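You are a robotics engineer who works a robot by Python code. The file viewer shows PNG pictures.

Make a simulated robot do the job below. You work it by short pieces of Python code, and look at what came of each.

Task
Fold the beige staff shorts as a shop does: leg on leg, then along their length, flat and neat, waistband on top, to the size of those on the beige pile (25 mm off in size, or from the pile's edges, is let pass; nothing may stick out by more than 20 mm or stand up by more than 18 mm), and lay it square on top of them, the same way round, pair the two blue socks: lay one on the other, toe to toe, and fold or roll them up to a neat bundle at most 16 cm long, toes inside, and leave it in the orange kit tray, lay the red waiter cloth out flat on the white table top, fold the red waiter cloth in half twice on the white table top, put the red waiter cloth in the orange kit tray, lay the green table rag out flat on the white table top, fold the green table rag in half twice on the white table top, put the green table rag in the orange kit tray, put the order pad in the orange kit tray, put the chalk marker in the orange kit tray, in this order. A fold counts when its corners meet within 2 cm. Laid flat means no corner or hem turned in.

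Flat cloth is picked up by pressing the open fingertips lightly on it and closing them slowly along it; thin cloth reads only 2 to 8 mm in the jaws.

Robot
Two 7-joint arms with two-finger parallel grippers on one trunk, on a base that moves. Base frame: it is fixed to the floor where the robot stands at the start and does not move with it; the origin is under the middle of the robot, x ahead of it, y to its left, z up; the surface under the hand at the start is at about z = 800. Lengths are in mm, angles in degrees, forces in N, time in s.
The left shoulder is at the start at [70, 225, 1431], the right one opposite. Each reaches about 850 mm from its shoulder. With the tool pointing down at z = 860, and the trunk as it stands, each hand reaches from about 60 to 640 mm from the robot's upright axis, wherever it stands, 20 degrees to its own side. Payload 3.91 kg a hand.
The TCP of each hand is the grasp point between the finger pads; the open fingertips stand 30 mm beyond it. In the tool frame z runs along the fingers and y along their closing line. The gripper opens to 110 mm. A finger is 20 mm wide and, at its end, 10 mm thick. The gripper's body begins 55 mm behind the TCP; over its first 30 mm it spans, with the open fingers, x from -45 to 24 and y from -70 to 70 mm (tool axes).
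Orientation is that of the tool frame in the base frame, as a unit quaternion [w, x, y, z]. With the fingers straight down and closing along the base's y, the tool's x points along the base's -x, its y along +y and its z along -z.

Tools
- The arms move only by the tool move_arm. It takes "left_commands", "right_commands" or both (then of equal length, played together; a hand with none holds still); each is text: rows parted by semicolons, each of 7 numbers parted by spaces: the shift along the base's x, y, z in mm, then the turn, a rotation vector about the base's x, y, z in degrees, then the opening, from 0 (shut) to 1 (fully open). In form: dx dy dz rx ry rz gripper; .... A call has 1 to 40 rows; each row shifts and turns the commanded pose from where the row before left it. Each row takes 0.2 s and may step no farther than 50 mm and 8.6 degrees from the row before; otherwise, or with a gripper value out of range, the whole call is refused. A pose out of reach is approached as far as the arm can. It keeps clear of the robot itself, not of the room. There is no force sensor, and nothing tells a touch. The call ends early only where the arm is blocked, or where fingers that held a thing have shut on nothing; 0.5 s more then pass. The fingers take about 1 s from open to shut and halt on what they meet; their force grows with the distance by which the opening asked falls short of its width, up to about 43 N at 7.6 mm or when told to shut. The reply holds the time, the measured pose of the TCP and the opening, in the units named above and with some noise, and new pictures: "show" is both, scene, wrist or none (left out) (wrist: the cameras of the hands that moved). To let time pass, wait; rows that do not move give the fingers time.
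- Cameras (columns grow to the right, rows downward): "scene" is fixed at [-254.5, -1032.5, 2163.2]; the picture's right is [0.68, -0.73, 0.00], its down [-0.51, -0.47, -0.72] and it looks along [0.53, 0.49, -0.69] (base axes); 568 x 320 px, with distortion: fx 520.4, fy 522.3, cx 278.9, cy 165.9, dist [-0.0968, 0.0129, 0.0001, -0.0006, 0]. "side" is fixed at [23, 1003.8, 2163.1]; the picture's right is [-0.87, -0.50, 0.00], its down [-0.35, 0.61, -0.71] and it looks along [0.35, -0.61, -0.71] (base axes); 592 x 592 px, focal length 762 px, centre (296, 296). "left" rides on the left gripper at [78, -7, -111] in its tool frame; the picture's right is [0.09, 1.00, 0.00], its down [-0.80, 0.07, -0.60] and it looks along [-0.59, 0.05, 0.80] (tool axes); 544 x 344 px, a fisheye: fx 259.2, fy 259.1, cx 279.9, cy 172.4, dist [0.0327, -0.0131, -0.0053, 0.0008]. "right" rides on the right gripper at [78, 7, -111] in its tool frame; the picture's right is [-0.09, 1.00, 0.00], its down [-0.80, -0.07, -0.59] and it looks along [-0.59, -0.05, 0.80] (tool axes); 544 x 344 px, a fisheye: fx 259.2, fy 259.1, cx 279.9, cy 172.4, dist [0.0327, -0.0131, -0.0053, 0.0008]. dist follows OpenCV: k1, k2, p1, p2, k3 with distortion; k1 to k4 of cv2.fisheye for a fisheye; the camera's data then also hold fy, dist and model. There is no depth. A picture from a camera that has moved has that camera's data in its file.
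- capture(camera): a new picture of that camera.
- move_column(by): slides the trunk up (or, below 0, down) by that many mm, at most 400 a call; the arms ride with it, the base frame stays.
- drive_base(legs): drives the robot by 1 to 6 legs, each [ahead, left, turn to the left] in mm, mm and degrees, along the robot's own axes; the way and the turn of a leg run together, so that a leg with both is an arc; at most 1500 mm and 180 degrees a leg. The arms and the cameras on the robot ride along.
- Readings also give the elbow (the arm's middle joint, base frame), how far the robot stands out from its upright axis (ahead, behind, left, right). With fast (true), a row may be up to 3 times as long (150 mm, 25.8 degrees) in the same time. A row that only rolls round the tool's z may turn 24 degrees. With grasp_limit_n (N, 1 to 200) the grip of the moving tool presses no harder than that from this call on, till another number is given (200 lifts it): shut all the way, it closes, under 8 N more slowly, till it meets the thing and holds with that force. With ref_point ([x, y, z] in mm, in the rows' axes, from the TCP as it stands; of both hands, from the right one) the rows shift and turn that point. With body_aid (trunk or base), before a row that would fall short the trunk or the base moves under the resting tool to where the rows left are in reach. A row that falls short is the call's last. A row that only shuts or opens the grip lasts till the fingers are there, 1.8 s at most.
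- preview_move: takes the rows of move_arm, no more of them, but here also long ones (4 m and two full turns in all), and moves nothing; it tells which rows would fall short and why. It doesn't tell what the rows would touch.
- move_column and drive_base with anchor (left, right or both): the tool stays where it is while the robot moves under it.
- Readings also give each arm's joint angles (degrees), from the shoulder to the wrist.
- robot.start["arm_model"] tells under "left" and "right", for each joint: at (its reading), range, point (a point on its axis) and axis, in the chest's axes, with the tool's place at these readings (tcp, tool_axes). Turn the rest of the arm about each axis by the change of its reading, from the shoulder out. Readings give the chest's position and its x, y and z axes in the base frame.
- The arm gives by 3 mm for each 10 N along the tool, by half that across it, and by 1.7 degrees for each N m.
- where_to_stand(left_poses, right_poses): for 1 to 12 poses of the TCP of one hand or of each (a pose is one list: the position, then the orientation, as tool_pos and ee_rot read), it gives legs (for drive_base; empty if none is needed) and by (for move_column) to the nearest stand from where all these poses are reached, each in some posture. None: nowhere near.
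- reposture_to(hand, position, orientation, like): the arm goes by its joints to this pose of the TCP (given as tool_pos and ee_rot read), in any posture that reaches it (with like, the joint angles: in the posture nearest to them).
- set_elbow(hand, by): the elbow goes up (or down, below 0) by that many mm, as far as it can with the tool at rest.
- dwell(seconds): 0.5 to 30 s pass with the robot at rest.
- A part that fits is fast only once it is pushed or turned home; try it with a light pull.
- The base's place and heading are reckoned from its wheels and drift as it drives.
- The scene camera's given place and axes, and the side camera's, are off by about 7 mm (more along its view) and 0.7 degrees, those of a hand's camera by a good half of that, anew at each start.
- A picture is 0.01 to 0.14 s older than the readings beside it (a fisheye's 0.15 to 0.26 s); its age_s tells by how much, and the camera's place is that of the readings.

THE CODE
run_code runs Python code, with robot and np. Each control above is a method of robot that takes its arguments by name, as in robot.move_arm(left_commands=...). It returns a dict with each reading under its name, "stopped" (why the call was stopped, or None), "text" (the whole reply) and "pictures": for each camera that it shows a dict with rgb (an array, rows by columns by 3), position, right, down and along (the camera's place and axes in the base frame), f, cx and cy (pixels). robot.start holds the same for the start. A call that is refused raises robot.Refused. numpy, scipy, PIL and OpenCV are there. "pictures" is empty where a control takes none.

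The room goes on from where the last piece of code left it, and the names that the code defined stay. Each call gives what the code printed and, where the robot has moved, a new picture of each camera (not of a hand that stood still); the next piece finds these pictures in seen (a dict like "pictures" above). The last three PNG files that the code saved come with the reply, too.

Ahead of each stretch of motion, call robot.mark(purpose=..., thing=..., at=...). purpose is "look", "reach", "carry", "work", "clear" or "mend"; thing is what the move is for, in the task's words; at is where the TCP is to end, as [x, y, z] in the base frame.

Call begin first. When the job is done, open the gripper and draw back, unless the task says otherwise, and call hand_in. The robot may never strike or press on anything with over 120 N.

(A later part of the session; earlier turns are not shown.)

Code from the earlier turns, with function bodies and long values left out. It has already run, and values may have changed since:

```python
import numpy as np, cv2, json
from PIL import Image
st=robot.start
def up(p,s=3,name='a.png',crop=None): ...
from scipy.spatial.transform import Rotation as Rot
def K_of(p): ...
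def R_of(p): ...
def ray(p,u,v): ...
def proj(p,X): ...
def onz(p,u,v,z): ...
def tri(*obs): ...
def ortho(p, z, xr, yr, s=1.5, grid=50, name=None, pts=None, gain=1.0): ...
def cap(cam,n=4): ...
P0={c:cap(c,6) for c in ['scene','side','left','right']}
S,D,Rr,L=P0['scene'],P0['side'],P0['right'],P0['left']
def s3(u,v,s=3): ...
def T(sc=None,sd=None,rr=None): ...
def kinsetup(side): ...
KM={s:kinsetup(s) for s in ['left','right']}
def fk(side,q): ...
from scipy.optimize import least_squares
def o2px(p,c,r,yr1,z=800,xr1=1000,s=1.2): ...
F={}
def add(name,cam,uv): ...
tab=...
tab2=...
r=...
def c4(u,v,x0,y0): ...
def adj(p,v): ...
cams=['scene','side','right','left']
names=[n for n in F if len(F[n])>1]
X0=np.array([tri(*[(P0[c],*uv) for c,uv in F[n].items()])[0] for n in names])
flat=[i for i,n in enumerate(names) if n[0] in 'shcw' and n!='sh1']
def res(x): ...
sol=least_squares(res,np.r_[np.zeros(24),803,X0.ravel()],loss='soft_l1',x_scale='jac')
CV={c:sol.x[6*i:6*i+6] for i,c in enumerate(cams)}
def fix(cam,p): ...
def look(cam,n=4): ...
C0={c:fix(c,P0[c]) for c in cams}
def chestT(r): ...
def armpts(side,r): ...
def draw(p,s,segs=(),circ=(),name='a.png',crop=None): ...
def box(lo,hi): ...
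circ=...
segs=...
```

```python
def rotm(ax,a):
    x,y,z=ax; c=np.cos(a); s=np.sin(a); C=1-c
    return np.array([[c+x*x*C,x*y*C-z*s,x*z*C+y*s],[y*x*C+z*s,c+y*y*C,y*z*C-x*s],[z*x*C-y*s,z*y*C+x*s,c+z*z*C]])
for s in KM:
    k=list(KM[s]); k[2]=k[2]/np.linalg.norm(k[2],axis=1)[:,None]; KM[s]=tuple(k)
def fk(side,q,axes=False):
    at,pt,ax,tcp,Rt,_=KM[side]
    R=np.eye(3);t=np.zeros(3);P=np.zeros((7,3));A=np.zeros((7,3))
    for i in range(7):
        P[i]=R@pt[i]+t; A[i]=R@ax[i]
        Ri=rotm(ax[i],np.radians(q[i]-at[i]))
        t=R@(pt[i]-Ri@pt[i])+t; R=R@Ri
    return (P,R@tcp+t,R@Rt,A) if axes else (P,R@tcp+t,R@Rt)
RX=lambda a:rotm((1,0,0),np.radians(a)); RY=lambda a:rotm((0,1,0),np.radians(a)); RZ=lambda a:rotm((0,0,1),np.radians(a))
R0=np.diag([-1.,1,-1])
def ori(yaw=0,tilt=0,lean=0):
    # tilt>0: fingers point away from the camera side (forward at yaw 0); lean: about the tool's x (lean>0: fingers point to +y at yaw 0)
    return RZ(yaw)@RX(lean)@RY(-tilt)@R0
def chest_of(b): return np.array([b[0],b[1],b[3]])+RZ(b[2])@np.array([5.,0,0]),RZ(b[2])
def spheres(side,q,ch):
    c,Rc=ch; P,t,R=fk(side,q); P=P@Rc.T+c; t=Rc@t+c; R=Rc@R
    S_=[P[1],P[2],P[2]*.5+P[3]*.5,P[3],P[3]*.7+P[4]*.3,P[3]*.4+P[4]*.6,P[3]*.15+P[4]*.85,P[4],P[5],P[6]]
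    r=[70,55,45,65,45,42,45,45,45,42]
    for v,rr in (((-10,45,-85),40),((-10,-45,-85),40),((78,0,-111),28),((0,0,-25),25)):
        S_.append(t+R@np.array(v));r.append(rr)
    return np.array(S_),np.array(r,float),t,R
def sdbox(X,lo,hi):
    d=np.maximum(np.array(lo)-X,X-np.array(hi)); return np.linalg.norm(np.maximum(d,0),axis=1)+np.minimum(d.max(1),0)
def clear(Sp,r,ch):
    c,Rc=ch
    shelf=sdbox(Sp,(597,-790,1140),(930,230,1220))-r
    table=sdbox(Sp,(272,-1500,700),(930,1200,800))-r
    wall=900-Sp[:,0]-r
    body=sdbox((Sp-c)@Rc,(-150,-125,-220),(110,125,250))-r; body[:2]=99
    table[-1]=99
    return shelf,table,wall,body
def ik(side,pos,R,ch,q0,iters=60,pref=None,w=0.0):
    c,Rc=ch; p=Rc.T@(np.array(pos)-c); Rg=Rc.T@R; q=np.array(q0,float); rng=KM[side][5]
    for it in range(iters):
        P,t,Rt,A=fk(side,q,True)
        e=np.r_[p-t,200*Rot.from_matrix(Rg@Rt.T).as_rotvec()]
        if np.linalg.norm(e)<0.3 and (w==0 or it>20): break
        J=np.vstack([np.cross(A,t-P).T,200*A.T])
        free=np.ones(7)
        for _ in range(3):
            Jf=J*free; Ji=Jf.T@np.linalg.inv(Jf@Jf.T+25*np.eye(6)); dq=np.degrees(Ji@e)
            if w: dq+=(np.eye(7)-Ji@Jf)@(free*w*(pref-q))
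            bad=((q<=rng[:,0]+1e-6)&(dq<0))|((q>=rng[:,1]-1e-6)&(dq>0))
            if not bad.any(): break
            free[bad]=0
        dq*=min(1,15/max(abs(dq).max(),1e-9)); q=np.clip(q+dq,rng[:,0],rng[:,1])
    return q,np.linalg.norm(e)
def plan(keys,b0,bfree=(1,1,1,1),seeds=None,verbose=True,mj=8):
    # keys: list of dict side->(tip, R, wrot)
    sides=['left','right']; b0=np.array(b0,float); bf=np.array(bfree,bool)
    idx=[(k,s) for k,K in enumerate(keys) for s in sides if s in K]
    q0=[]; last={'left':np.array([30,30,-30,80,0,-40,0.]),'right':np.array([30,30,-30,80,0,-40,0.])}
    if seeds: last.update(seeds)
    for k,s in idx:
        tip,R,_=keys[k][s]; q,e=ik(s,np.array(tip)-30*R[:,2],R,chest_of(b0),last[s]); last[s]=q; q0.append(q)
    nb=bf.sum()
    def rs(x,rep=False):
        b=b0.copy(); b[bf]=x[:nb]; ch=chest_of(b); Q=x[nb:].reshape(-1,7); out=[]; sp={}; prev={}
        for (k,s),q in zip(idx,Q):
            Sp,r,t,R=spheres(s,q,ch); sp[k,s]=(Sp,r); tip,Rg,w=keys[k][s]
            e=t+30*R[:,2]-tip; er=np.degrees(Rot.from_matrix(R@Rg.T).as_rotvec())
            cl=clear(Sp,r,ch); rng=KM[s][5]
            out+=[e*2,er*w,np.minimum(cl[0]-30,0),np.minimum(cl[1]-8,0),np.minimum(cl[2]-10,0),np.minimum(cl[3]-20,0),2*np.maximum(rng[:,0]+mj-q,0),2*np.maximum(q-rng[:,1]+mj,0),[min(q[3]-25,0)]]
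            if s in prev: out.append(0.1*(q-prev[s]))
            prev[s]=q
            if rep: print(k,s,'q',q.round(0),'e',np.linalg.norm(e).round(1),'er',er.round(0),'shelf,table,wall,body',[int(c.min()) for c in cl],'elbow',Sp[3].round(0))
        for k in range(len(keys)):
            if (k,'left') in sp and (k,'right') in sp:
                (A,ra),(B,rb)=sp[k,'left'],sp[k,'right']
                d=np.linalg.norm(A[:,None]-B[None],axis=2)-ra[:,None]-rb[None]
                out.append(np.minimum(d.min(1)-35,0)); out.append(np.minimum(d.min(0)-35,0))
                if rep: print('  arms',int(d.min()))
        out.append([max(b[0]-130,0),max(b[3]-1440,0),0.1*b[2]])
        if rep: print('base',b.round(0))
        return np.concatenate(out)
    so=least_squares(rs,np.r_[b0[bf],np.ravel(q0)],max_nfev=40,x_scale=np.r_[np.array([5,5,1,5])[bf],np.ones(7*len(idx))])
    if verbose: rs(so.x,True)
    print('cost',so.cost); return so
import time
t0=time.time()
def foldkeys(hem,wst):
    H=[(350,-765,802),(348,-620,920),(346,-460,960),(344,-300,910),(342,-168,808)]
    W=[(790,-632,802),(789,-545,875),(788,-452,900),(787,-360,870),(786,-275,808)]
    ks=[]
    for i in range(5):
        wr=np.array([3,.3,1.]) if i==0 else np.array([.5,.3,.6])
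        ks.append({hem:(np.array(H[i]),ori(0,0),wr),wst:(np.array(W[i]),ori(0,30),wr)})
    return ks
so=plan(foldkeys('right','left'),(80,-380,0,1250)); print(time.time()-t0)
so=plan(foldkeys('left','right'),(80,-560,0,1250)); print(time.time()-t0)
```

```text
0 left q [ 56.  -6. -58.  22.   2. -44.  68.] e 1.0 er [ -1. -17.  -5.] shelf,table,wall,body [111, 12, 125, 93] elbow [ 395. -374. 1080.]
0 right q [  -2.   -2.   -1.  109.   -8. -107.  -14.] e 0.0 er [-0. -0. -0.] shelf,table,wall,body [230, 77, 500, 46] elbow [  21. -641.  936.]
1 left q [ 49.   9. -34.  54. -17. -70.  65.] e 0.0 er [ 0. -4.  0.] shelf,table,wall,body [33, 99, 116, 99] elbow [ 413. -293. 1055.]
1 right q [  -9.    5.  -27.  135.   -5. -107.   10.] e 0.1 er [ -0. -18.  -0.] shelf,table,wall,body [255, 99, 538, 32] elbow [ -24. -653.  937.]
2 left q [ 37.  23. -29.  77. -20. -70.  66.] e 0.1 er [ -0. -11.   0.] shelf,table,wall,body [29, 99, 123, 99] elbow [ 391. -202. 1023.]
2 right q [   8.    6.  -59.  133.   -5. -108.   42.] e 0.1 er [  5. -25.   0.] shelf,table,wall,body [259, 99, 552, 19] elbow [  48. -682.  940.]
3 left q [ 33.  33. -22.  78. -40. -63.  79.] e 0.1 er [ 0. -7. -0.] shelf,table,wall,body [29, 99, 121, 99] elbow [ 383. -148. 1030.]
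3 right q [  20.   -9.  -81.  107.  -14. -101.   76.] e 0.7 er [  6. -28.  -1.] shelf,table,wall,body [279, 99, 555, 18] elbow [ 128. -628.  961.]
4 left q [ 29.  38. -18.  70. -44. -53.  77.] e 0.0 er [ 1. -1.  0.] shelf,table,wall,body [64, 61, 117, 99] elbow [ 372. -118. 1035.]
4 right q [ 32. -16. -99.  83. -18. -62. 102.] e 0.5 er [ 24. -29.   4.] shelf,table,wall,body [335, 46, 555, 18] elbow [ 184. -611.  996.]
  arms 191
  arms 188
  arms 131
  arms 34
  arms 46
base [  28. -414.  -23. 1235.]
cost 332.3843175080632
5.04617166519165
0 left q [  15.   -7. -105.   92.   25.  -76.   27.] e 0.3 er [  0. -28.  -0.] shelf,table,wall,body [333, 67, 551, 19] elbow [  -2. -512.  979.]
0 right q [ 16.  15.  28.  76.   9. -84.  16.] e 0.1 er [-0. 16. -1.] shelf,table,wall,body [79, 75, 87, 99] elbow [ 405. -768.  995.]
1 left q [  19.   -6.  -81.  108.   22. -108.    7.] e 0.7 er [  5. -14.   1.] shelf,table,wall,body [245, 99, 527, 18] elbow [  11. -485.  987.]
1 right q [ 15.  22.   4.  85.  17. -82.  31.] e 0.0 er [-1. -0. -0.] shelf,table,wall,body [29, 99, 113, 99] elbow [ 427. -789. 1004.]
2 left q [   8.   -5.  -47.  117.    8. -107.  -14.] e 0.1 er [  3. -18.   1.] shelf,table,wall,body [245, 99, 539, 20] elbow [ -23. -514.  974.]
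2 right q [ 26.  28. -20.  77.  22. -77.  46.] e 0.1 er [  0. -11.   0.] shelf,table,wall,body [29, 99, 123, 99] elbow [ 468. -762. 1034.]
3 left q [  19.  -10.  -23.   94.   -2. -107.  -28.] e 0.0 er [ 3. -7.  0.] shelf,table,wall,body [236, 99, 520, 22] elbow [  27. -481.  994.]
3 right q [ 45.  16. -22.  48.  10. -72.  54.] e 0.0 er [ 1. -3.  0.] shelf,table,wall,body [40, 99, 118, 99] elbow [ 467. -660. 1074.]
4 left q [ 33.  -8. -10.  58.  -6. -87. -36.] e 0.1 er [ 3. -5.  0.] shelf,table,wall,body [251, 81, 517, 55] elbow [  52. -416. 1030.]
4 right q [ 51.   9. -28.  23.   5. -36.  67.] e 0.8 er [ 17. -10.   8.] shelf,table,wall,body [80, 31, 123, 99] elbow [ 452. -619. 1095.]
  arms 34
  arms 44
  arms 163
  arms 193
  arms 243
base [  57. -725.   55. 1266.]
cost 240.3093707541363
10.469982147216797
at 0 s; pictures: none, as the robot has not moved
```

```python
print(onz(C0['side'],*s3(1152,983,2.5),0), onz(C0['scene'],*s3(208,625),0))
def foldkeys(hem,wst,lean=-30):
    H=[(352,-760,802),(348,-620,920),(346,-460,960),(344,-300,910),(342,-168,815)]
    W=[(790,-632,802),(789,-545,875),(788,-452,900),(787,-360,870),(786,-275,815)]
    ks=[]
    for i in range(5):
        wr=np.array([3,.3,1.]) if i==0 else np.array([.8,.3,.6])
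        l=lean*i/4
        ks.append({hem:(np.array(H[i]),ori(0,10,l),wr),wst:(np.array(W[i]),ori(0,30,l),wr)})
    return ks
for b in [(60,-700,35,1260),(60,-720,50,1300)]:
    so=plan(foldkeys('left','right'),b,bfree=(1,1,0,1),mj=12)
so=plan(foldkeys('right','left',0),(30,-400,-35,1260),bfree=(1,1,0,1),mj=12)
```

```text
[ 323.96222054 -747.58396028    0.        ] [ 323.41890526 1086.52550715    0.        ]
0 left q [  29.  -14. -116.   87.   28.  -74.   50.] e 1.4 er [ -2. -31. -10.] shelf,table,wall,body [350, 54, 558, 15] elbow [ 124. -394.  990.]
0 right q [ 16.  26.  -0.  77. -22. -66.  56.] e 0.0 er [-0. -1. -0.] shelf,table,wall,body [98, 54, 113, 99] elbow [ 374. -820.  992.]
1 left q [  19.   -4.  -80.  113.   23. -106.   27.] e 1.5 er [ 4. -9.  1.] shelf,table,wall,body [256, 99, 539, 16] elbow [  67. -370.  963.]
1 right q [ 30.  23. -16.  75.  -7. -82.  48.] e 0.0 er [-0. -2. -0.] shelf,table,wall,body [34, 99, 114, 99] elbow [ 414. -764. 1014.]
2 left q [   2.    6.  -51.  133.   43. -104.  -21.] e 0.3 er [  2. -16.   2.] shelf,table,wall,body [261, 99, 553, 19] elbow [ -24. -370.  945.]
2 right q [ 48.  17. -42.  60.   5. -85.  51.] e 0.1 er [-1. -8. -0.] shelf,table,wall,body [29, 99, 120, 99] elbow [ 449. -698. 1060.]
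3 left q [  -3.   -7.  -17.  124.   49. -105.  -60.] e 0.2 er [ 10. -16.   8.] shelf,table,wall,body [276, 99, 556, 19] elbow [  -9. -429.  946.]
3 right q [ 61.  -1. -52.  25.   4. -70.  56.] e 0.2 er [  4. -11.   6.] shelf,table,wall,body [49, 93, 125, 99] elbow [ 428. -592. 1112.]
4 left q [  15.  -12.   12.   91.   40. -105.  -76.] e 0.3 er [12. -6.  7.] shelf,table,wall,body [302, 68, 541, 19] elbow [  75. -388.  965.]
4 right q [ 58.  -2. -66.  19.   1. -36.  58.] e 2.7 er [ 20. -17.  36.] shelf,table,wall,body [104, 11, 132, 99] elbow [ 416. -593. 1093.]
  arms 34
  arms 37
  arms 159
  arms 186
  arms 248
base [  35. -621.   35. 1244.]
cost 887.4702310496182
0 left q [  26.  -11. -118.   91.   40.  -68.   33.] e 0.5 er [ -1. -34.  -3.] shelf,table,wall,body [361, 50, 561, 17] elbow [  36. -447.  964.]
0 right q [  1.  30.  11.  88.  -6. -66.  52.] e 0.0 er [-0. -8. -1.] shelf,table,wall,body [119, 36, 118, 99] elbow [ 376. -859.  971.]
1 left q [  20.   -8.  -80.  110.   34. -106.    3.] e 1.4 er [  5. -10.   3.] shelf,table,wall,body [256, 99, 539, 16] elbow [  15. -451.  954.]
1 right q [ 22.  29.  -5.  82.   8. -86.  39.] e 0.0 er [-0. -3. -0.] shelf,table,wall,body [37, 99, 115, 99] elbow [ 431. -780.  993.]
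2 left q [  11.   -3.  -53.  122.   50. -104.  -37.] e 0.1 er [  7. -20.   6.] shelf,table,wall,body [267, 99, 557, 19] elbow [ -32. -458.  938.]
2 right q [ 43.  27. -33.  64.  15. -89.  45.] e 0.1 er [-1. -8.  0.] shelf,table,wall,body [29, 99, 120, 99] elbow [ 470. -709. 1043.]
3 left q [  14.  -10.  -24.  105.   48. -105.  -60.] e 0.2 er [ 15. -13.  11.] shelf,table,wall,body [270, 99, 551, 18] elbow [   6. -460.  949.]
3 right q [ 62.   9. -44.  25.   6. -76.  54.] e 0.2 er [ 3. -8.  4.] shelf,table,wall,body [48, 99, 122, 99] elbow [ 445. -594. 1103.]
4 left q [  50.  -12.   16.   38.   17. -104.  -61.] e 0.2 er [1. 4. 0.] shelf,table,wall,body [266, 54, 520, 80] elbow [  98. -344. 1056.]
4 right q [ 59.   8. -58.  20.   2. -45.  58.] e 1.9 er [ 18. -16.  32.] shelf,table,wall,body [101, 16, 132, 99] elbow [ 432. -594. 1084.]
  arms 34
  arms 51
  arms 173
  arms 183
  arms 234
base [  29. -689.   50. 1229.]
cost 755.2718307585419
0 left q [ 59.  -0. -54.  21.   3. -43.  67.] e 1.9 er [ -1. -19. -10.] shelf,table,wall,body [117, 7, 127, 99] elbow [ 404. -345. 1067.]
0 right q [  11.   -6.   -1.   97.   -2. -100.  -30.] e 0.0 er [-0. -0. -0.] shelf,table,wall,body [263, 76, 518, 32] elbow [  23. -568.  925.]
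1 left q [ 51.  11. -27.  51.  -5. -74.  56.] e 0.0 er [ 0. -4.  0.] shelf,table,wall,body [38, 99, 117, 99] elbow [ 423. -279. 1039.]
1 right q [  -1.   -3.  -23.  127.    2. -103.  -14.] e 0.1 er [ -1. -15.  -1.] shelf,table,wall,body [268, 99, 550, 23] elbow [ -31. -538.  914.]
2 left q [ 35.  24. -21.  77.  -6. -76.  55.] e 0.1 er [ -0. -11.  -0.] shelf,table,wall,body [29, 99, 123, 99] elbow [ 408. -187.  997.]
2 right q [   9.    5.  -55.  132.    5. -103.   16.] e 0.1 er [  2. -21.   1.] shelf,table,wall,body [270, 99, 557, 24] elbow [ -16. -591.  919.]
3 left q [ 23.  29.  -7.  85. -18. -73.  58.] e 0.0 er [  1. -10.   0.] shelf,table,wall,body [55, 99, 123, 99] elbow [ 379. -133.  977.]
3 right q [  20.   -8.  -80.  111.   13. -104.   31.] e 1.4 er [  1. -14.   5.] shelf,table,wall,body [269, 99, 548, 17] elbow [  62. -558.  938.]
4 left q [ 24.  21.  15.  74. -29. -79.  45.] e 0.1 er [1. 7. 1.] shelf,table,wall,body [78, 83, 109, 99] elbow [ 370. -162.  967.]
4 right q [  26.  -11. -116.   91.   44.  -60.   35.] e 0.6 er [ 11. -42.  11.] shelf,table,wall,body [372, 46, 574, 17] elbow [  83. -557.  949.]
  arms 208
  arms 203
  arms 154
  arms 34
  arms 34
base [  12. -326.  -35. 1212.]
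cost 399.8760647717758
at 0 s; pictures: none, as the robot has not moved
```

```python
H=[(352,-760,802),(348,-620,920),(346,-480,960),(346,-340,930),(346,-310,915)]
W=[(790,-632,802),(789,-545,875),(788,-452,900),(787,-350,868),(786,-275,815)]
ks=[]
for i in range(5):
    wr=np.array([3,.3,1.]) if i==0 else np.array([.8,.3,.6])
    ks.append({'right':(np.array(H[i]),ori(0,10,0),wr),'left':(np.array(W[i]),ori(0,35,-25*i/4),wr)})
so=plan(ks,(50,-450,-15,1240),mj=12)
so=plan(ks,(70,-450,-18,1230),bfree=(0,0,0,0),mj=12)
```

```text
0 left q [ 37.   1. -64.  21.   9. -32.  79.] e 0.9 er [-1. -6. -5.] shelf,table,wall,body [29, 29, 121, 77] elbow [ 463. -424. 1209.]
0 right q [-10.  12. -22.  86. -27. -74.  23.] e 0.3 er [ 0. 14. -1.] shelf,table,wall,body [214, 76, 489, 91] elbow [  36. -757. 1152.]
1 left q [  49.    6. -128.   36.  -13.  -73.  160.] e 0.5 er [  9. -40.  12.] shelf,table,wall,body [28, 5, 138, 99] elbow [ 503. -414. 1238.]
1 right q [-16.  13. -44. 111.  -6. -90.  24.] e 0.1 er [ 2. 10. -1.] shelf,table,wall,body [202, 99, 500, 42] elbow [   8. -740. 1157.]
2 left q [  80.   36. -126.   63.  -46.    4.  151.] e 17.6 er [13. 28. -3.] shelf,table,wall,body [-55, 99, 75, 99] elbow [ 598. -296. 1391.]
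2 right q [  0.   6. -75. 104.   4. -98.  44.] e 0.0 er [-1.  9. -2.] shelf,table,wall,body [210, 99, 505, 19] elbow [  94. -737. 1145.]
3 left q [ -9.  34.   3.  64. -27.   6.  54.] e 0.6 er [-10. -11. -14.] shelf,table,wall,body [28, 70, 120, 99] elbow [ 367. -171. 1196.]
3 right q [  6.  -7. -91.  85.  -2. -82.  64.] e 0.3 er [6. 0. 1.] shelf,table,wall,body [236, 99, 522, 18] elbow [ 145. -686. 1152.]
4 left q [  0.  38.  -5.  42. -30.  16.  58.] e 0.4 er [-5. -4. -8.] shelf,table,wall,body [29, 35, 119, 99] elbow [ 410. -175. 1208.]
4 right q [  7.  -7. -95.  82.  -0. -71.  67.] e 0.5 er [13. -4.  3.] shelf,table,wall,body [250, 99, 529, 17] elbow [ 151. -688. 1152.]
  arms 201
  arms 120
  arms 192
  arms 98
  arms 119
base [ 135. -493.  -28. 1445.]
cost 9374.889162595695
0 left q [ 47. -11. -35.  35.  18. -56.  36.] e 0.1 er [-0. -2. -1.] shelf,table,wall,body [107, 40, 117, 71] elbow [ 400. -392. 1045.]
0 right q [ -19.   -3.    0.  125.   -5. -100.  -14.] e 0.1 er [-0.  4. -1.] shelf,table,wall,body [247, 77, 509, 43] elbow [  -3. -646.  941.]
1 left q [ 34.   1. -22.  71.  13. -72.  28.] e 0.1 er [-0.  1. -0.] shelf,table,wall,body [39, 99, 117, 77] elbow [ 379. -316.  992.]
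1 right q [ -12.   18.  -36.  144.    6. -108.   16.] e 2.7 er [ 1. -7.  1.] shelf,table,wall,body [252, 99, 533, 30] elbow [   1. -748.  944.]
2 left q [ 21.   5.  -5.  90.  -4. -69.  31.] e 0.3 er [-0. -5. -0.] shelf,table,wall,body [29, 93, 122, 76] elbow [ 333. -274.  958.]
2 right q [  18.   16.  -73.  140.   21. -110.   34.] e 3.1 er [  7. -14.   7.] shelf,table,wall,body [249, 99, 542, 15] elbow [ 137. -777.  953.]
3 left q [ 12.  10.  12.  93. -30. -57.  45.] e 0.3 er [ 1. -8.  1.] shelf,table,wall,body [74, 80, 125, 91] elbow [ 300. -228.  946.]
3 right q [  20.   -9.  -80.  112.   53. -115.   10.] e 4.2 er [16.  2.  9.] shelf,table,wall,body [227, 99, 506, 13] elbow [ 187. -653.  957.]
4 left q [ 12.  14.  25.  81. -46. -45.  50.] e 0.2 er [ 1. -4.  1.] shelf,table,wall,body [126, 39, 124, 99] elbow [ 304. -204.  951.]
4 right q [  23.  -14.  -84.  103.   72. -116.    3.] e 5.3 er [19.  6.  3.] shelf,table,wall,body [217, 99, 506, 6] elbow [ 207. -632.  969.]
  arms 188
  arms 156
  arms 102
  arms 34
  arms 35
base [  70. -450.  -18. 1230.]
cost 1928.466280773514
at 0 s; pictures: none, as the robot has not moved
```

```python
def mk(H,W,tH,tW,lH,lW):
    ks=[]
    for i in range(len(H)):
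        wr=np.array([3,.3,1.]) if (i==0 and H[0][2]<810) else np.array([.8,.3,.6])
        ks.append({'right':(np.array(H[i]),ori(0,tH[i],lH[i]),wr),'left':(np.array(W[i]),ori(0,tW[i],lW[i]),wr)})
    return ks
sd={'left':np.array([45,0,-30,45,0,-55,50.]),'right':np.array([-5,5,-10,105,-8,-100,-10.])}
print('A'); so=plan(mk([(352,-760,802),(350,-660,910),(348,-560,980)],[(788,-632,802),(788,-570,865),(788,-510,920)],[10,20,30],[40,45,55],[0,0,0],[0,0,0]),(20,-540,-18,1260),seeds=sd,mj=15)
sd={'left':np.array([35,20,-20,70,0,-60,50.]),'right':np.array([10,5,-60,115,0,-100,30.])}
print('B'); so=plan(mk([(348,-370,980),(345,-260,900),(342,-168,815)],[(788,-400,920),(788,-330,865),(788,-275,815)],[30,20,10],[55,45,40],[0,0,0],[0,-10,-20]),(20,-300,-25,1260),seeds=sd,mj=15)
```

```text
A
0 left q [ 27.  12. -24.  48.   5. -37.  36.] e 0.1 er [-0. -0. -0.] shelf,table,wall,body [96, 31, 122, 99] elbow [ 342. -491. 1103.]
0 right q [  9.  18. -60.  98. -35. -75.  79.] e 0.3 er [-0. -2. -0.] shelf,table,wall,body [269, 76, 521, 94] elbow [   74. -1015.  1071.]
1 left q [ 17.  21. -18.  69.   3. -41.  36.] e 0.0 er [-0. -1.  0.] shelf,table,wall,body [71, 79, 126, 99] elbow [ 307. -428. 1092.]
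1 right q [ 13.   8. -71. 107. -30. -92.  85.] e 0.1 er [-0. -0. -0.] shelf,table,wall,body [261, 99, 540, 43] elbow [ 112. -969. 1067.]
2 left q [  8.  29. -12.  81.   3. -38.  38.] e 0.0 er [0. 1. 0.] shelf,table,wall,body [46, 99, 131, 99] elbow [ 277. -379. 1097.]
2 right q [  22.   -8.  -84.  101.  -25. -100.   92.] e 0.1 er [1. 2. 1.] shelf,table,wall,body [258, 99, 552, 20] elbow [ 172. -900. 1085.]
  arms 162
  arms 88
  arms 34
base [  46. -690.  -17. 1356.]
cost 14.461686535850857
B
0 left q [ 63.  -1. -66.  25.  -4. -45.  80.] e 0.1 er [-1.  1. -1.] shelf,table,wall,body [31, 99, 131, 99] elbow [ 360. -157. 1153.]
0 right q [   8.   14.  -46.  129.    9. -100.   20.] e 0.0 er [-1.  2. -1.] shelf,table,wall,body [258, 99, 552, 59] elbow [ -19. -527.  990.]
1 left q [ 56.  11. -55.  36. -14. -39.  83.] e 0.1 er [0. 0. 0.] shelf,table,wall,body [45, 82, 125, 99] elbow [ 367.  -87. 1123.]
1 right q [ 12.   4. -61. 110.   8. -98.  32.] e 0.0 er [0. 1. 0.] shelf,table,wall,body [267, 99, 542, 39] elbow [  20. -488.  989.]
2 left q [ 50.  18. -48.  35. -18. -25.  85.] e 0.1 er [ 0. -0.  0.] shelf,table,wall,body [75, 40, 122, 99] elbow [ 360.  -49. 1105.]
2 right q [ 13.  -7. -69.  87.   9. -88.  40.] e 0.0 er [ 0. -5.  0.] shelf,table,wall,body [284, 88, 536, 19] elbow [  43. -432.  994.]
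  arms 81
  arms 72
  arms 50
base [ -32. -221.  -21. 1280.]
cost 17.766065001286428
at 0 s; pictures: none, as the robot has not moved
```

```python
cur=dict(st)
def upd(r):
    for k,v in r.items():
        if k not in('pictures','text'): cur[k]=v
    if r.get('stopped'): print('STOPPED:',r['stopped'])
    return r
def show(r=None):
    for s in ['left','right']:
        print(s,cur[s+'_tool_pos'],'w',cur[s+'_grip_width'],'q',cur[s+'_joint angles'])
    print('base',cur['robot x, y, heading'],'chest',cur['chest position'],'t',cur['time_s'])
def leg_to(x,y,h):
    x0,y0,h0=cur['robot x, y, heading']; d=(RZ(-h0)@np.array([x-x0,y-y0,0]))[:2]; th=np.radians(h-h0)
    if abs(th)>1e-4:
        V=np.array([[np.sin(th),-(1-np.cos(th))],[1-np.cos(th),np.sin(th)]])/th; d=np.linalg.solve(V,d)
    return [round(float(d[0]),1),round(float(d[1]),1),round(float(h-h0),2)]
robot.mark(purpose='reach',thing='beige staff shorts',at=[352,-760,832])
r=upd(robot.drive_base(legs=[leg_to(25,-570,-17)])); print(r['text'])
P1={c:look(c) for c in cams}
up(P1['left'],3,'a.png');up(P1['right'],3,'b.png');up(P1['side'],2.5,'c.png')
```

```text
time_s: 4.3
left_tool_pos: [510.3, -634.9, 1455.8]
left_ee_rot: [-0.001, 0.138, 0.99, 0.001]
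left_grip_width: 110.0
left_joint angles: [153.4, 5.6, -131.5, 82.7, -73.5, 65.7, 152.2]
left_elbow: [302.0, -395.0, 1693.0]
right_tool_pos: [351.0, -873.7, 1447.1]
right_ee_rot: [-0.001, 0.138, 0.99, 0.003]
right_grip_width: 110.0
right_joint angles: [-13.4, 146.3, 46.8, 109.9, -83.8, 57.2, 144.7]
right_elbow: [62.0, -970.0, 1678.0]
trunk travel left (down, up): [-926.0, 14.0]
robot x, y, heading: [26.7, -567.7, -16.0]
stands out: [530.0, 260.0, 310.0, 460.0]
chest position: [33.1, -570.0, 1430.6]
chest axes: [[0.9619, -0.2733, -0.0037], [0.2733, 0.9619, 0.0017], [0.0031, -0.0026, 1.0]]
at 4 s; pictures: scene, right, left, side, a.png, b.png, c.png
```

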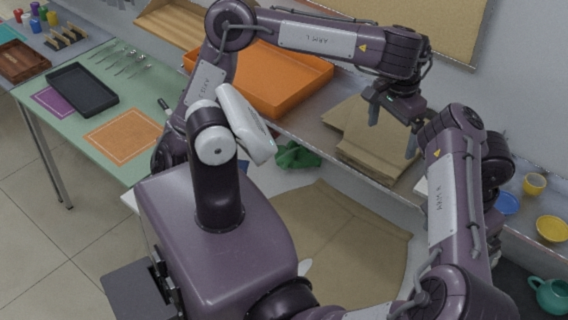

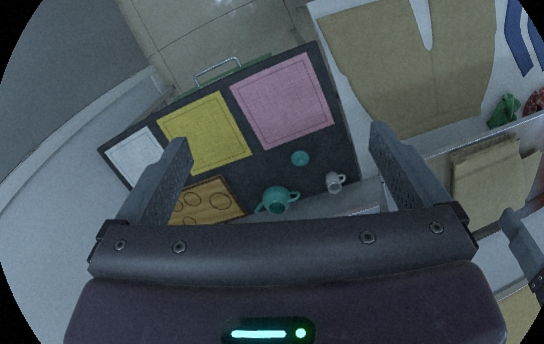

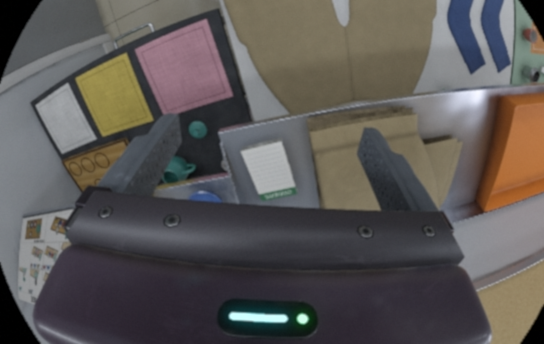

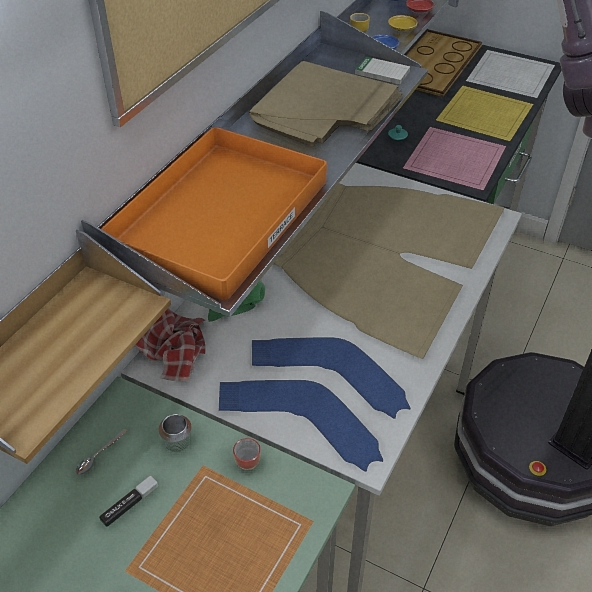

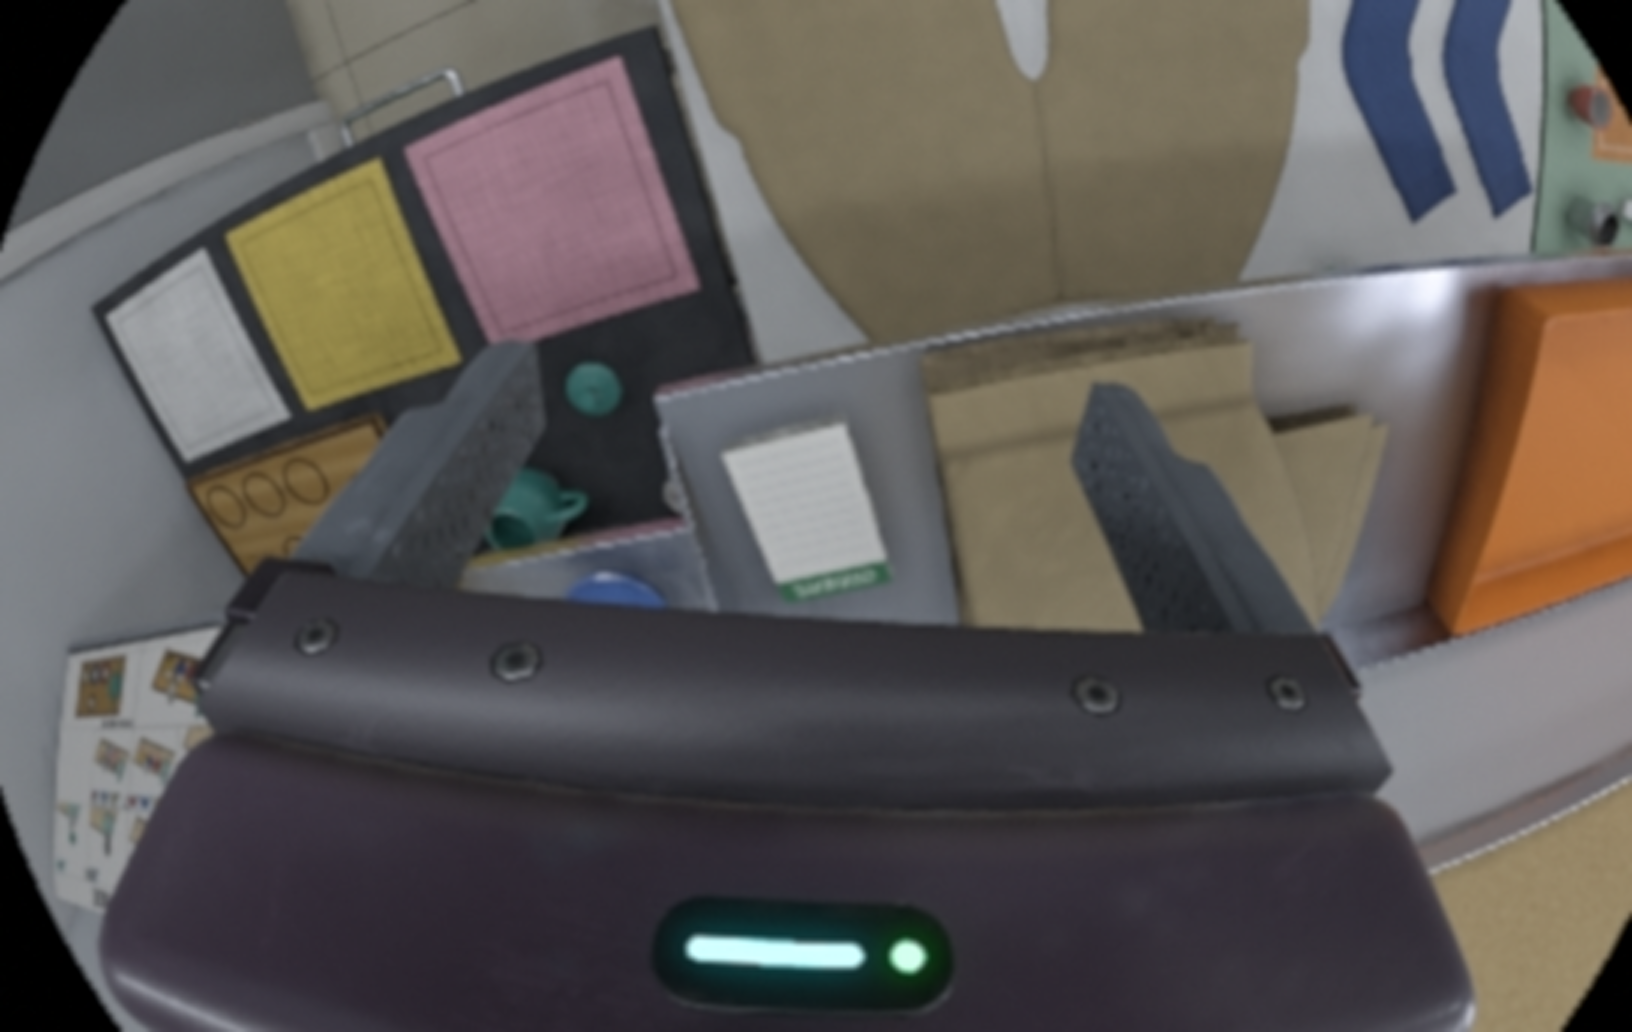

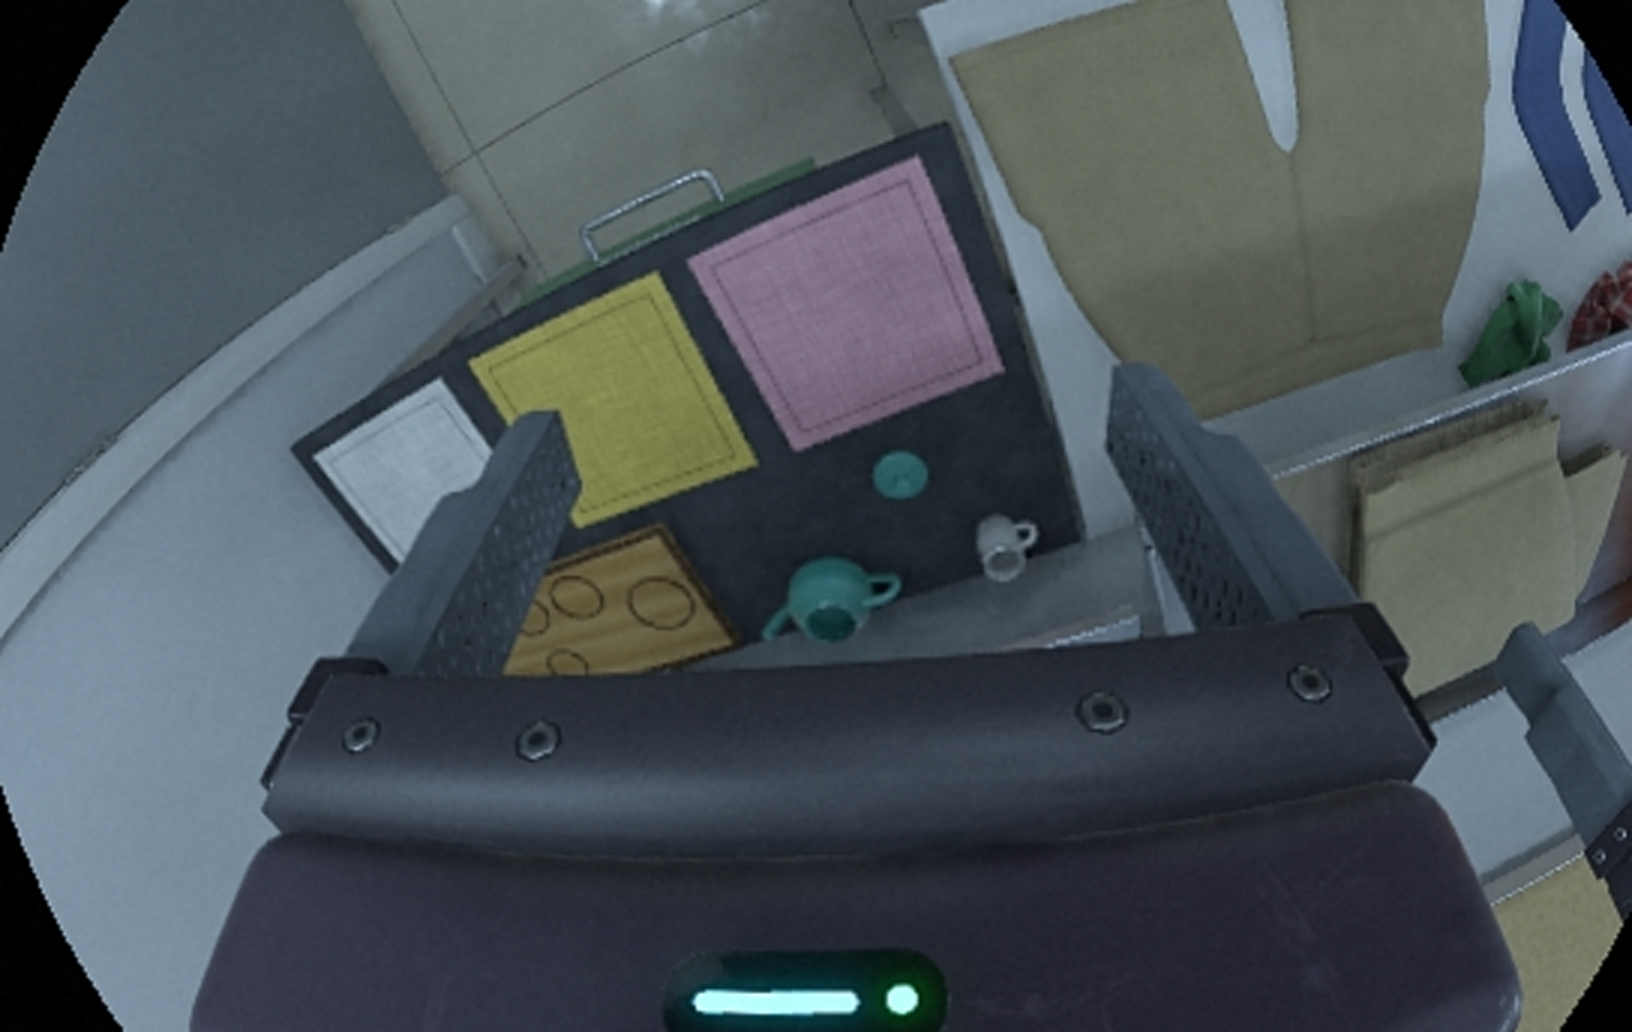

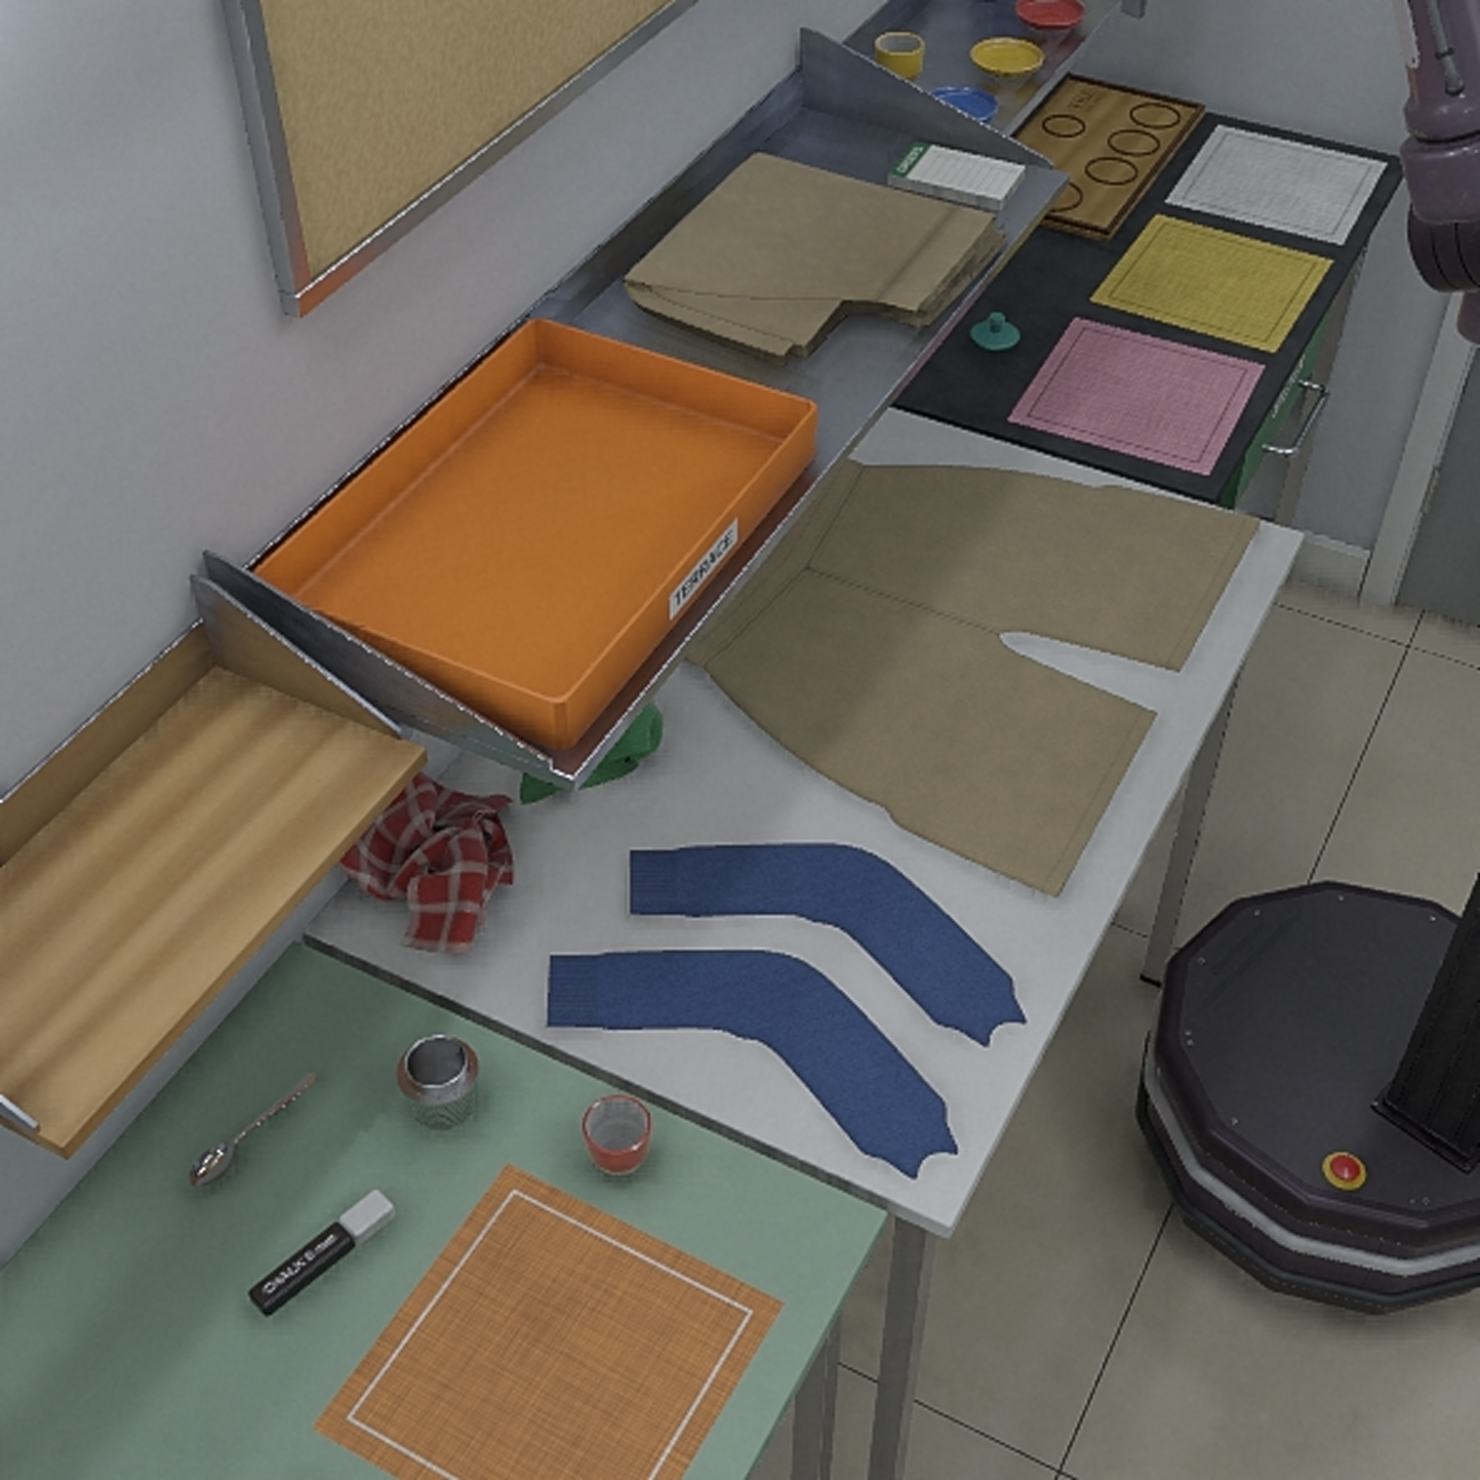

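```python
a=ortho(P1['side'],804,(250,900),(-850,-100),1.2);b=ortho(P1['right'],804,(250,900),(-850,-100),1.2)
Image.fromarray(np.hstack([a,b])).save('a.png')
a=ortho(P1['side'],1188,(580,950),(-800,-250),1.6);b=ortho(P1['left'],1188,(580,950),(-800,-250),1.6)
c=ortho(P1['right'],1188,(580,950),(-800,-250),1.6);d=ortho(C0['scene'],1188,(580,950),(-800,-250),1.6)
Image.fromarray(np.vstack([np.hstack([a,b]),np.hstack([c,d])])).save('b.png')
ch=chestT(cur)
def sim_rep(side,pos,R,seed):
    q1,e=ik(side,pos,R,ch,seed,pref=np.array(seed,float),w=0.3); q0=np.array(cur[side+'_joint angles']); print(side,q1.round(0),e)
    for f in np.linspace(0,1,9):
        Sp,r,t,Rr_=spheres(side,q0+(q1-q0)*f,ch); cl=clear(Sp,r,ch)
        print(round(f,2),t.round(0),Rr_[:,2].round(2),[int(c.min()) for c in cl])
    return q1
qr=sim_rep('right',(345,-765,1060),ori(0,10),[5,10,-25,105,-15,-90,20])
ql=sim_rep('left',(480,-500,1100),ori(0,40),[0,20,-15,110,0,-70,30])
```

```text
right [ -15.    4.  -19.  127.  -11. -101.   15.] 0.032143837511560316
0.0 [ 346. -871. 1449.] [ 0.  0. -1.] [340, 99, 491, 99]
0.12 [ 384. -957. 1406.] [ 0.25  0.05 -0.97] [322, 99, 485, 99]
0.25 [  411. -1021.  1346.] [ 0.48  0.06 -0.88] [313, 99, 476, 99]
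0.38 [  427. -1056.  1275.] [ 0.64  0.   -0.77] [296, 99, 464, 99]
0.5 [  430. -1062.  1201.] [ 0.72 -0.11 -0.68] [272, 99, 463, 99]
0.62 [  421. -1035.  1131.] [ 0.7  -0.23 -0.68] [247, 99, 471, 99]
0.75 [ 401. -973. 1074.] [ 0.58 -0.29 -0.76] [216, 99, 487, 99]
0.88 [ 375. -879. 1046.] [ 0.39 -0.22 -0.89] [202, 99, 503, 99]
1.0 [ 345. -765. 1060.] [ 0.17 -0.   -0.98] [216, 99, 519, 38]
left [  5.  53. -46. 133.   9. -83.  69.] 0.26689230046429974
0.0 [ 506. -632. 1457.] [ 0.  0. -1.] [252, 99, 332, 77]
0.12 [ 505. -684. 1339.] [-0.06 -0.1  -0.99] [145, 99, 312, 99]
0.25 [ 470. -746. 1257.] [-0.13 -0.34 -0.93] [89, 99, 336, 99]
0.38 [ 434. -799. 1225.] [-0.14 -0.62 -0.77] [81, 99, 369, 99]
0.5 [ 430. -823. 1224.] [-0.02 -0.83 -0.56] [87, 99, 383, 99]
0.62 [ 461. -802. 1220.] [ 0.25 -0.87 -0.43] [78, 99, 378, 99]
0.75 [ 501. -731. 1192.] [ 0.54 -0.71 -0.45] [69, 99, 372, 99]
0.88 [ 513. -623. 1144.] [ 0.7  -0.39 -0.6 ] [76, 99, 379, 99]
1.0 [ 480. -500. 1100.] [ 0.64 -0.   -0.77] [109, 99, 410, 99]
at 4 s; pictures: a.png, b.png
```

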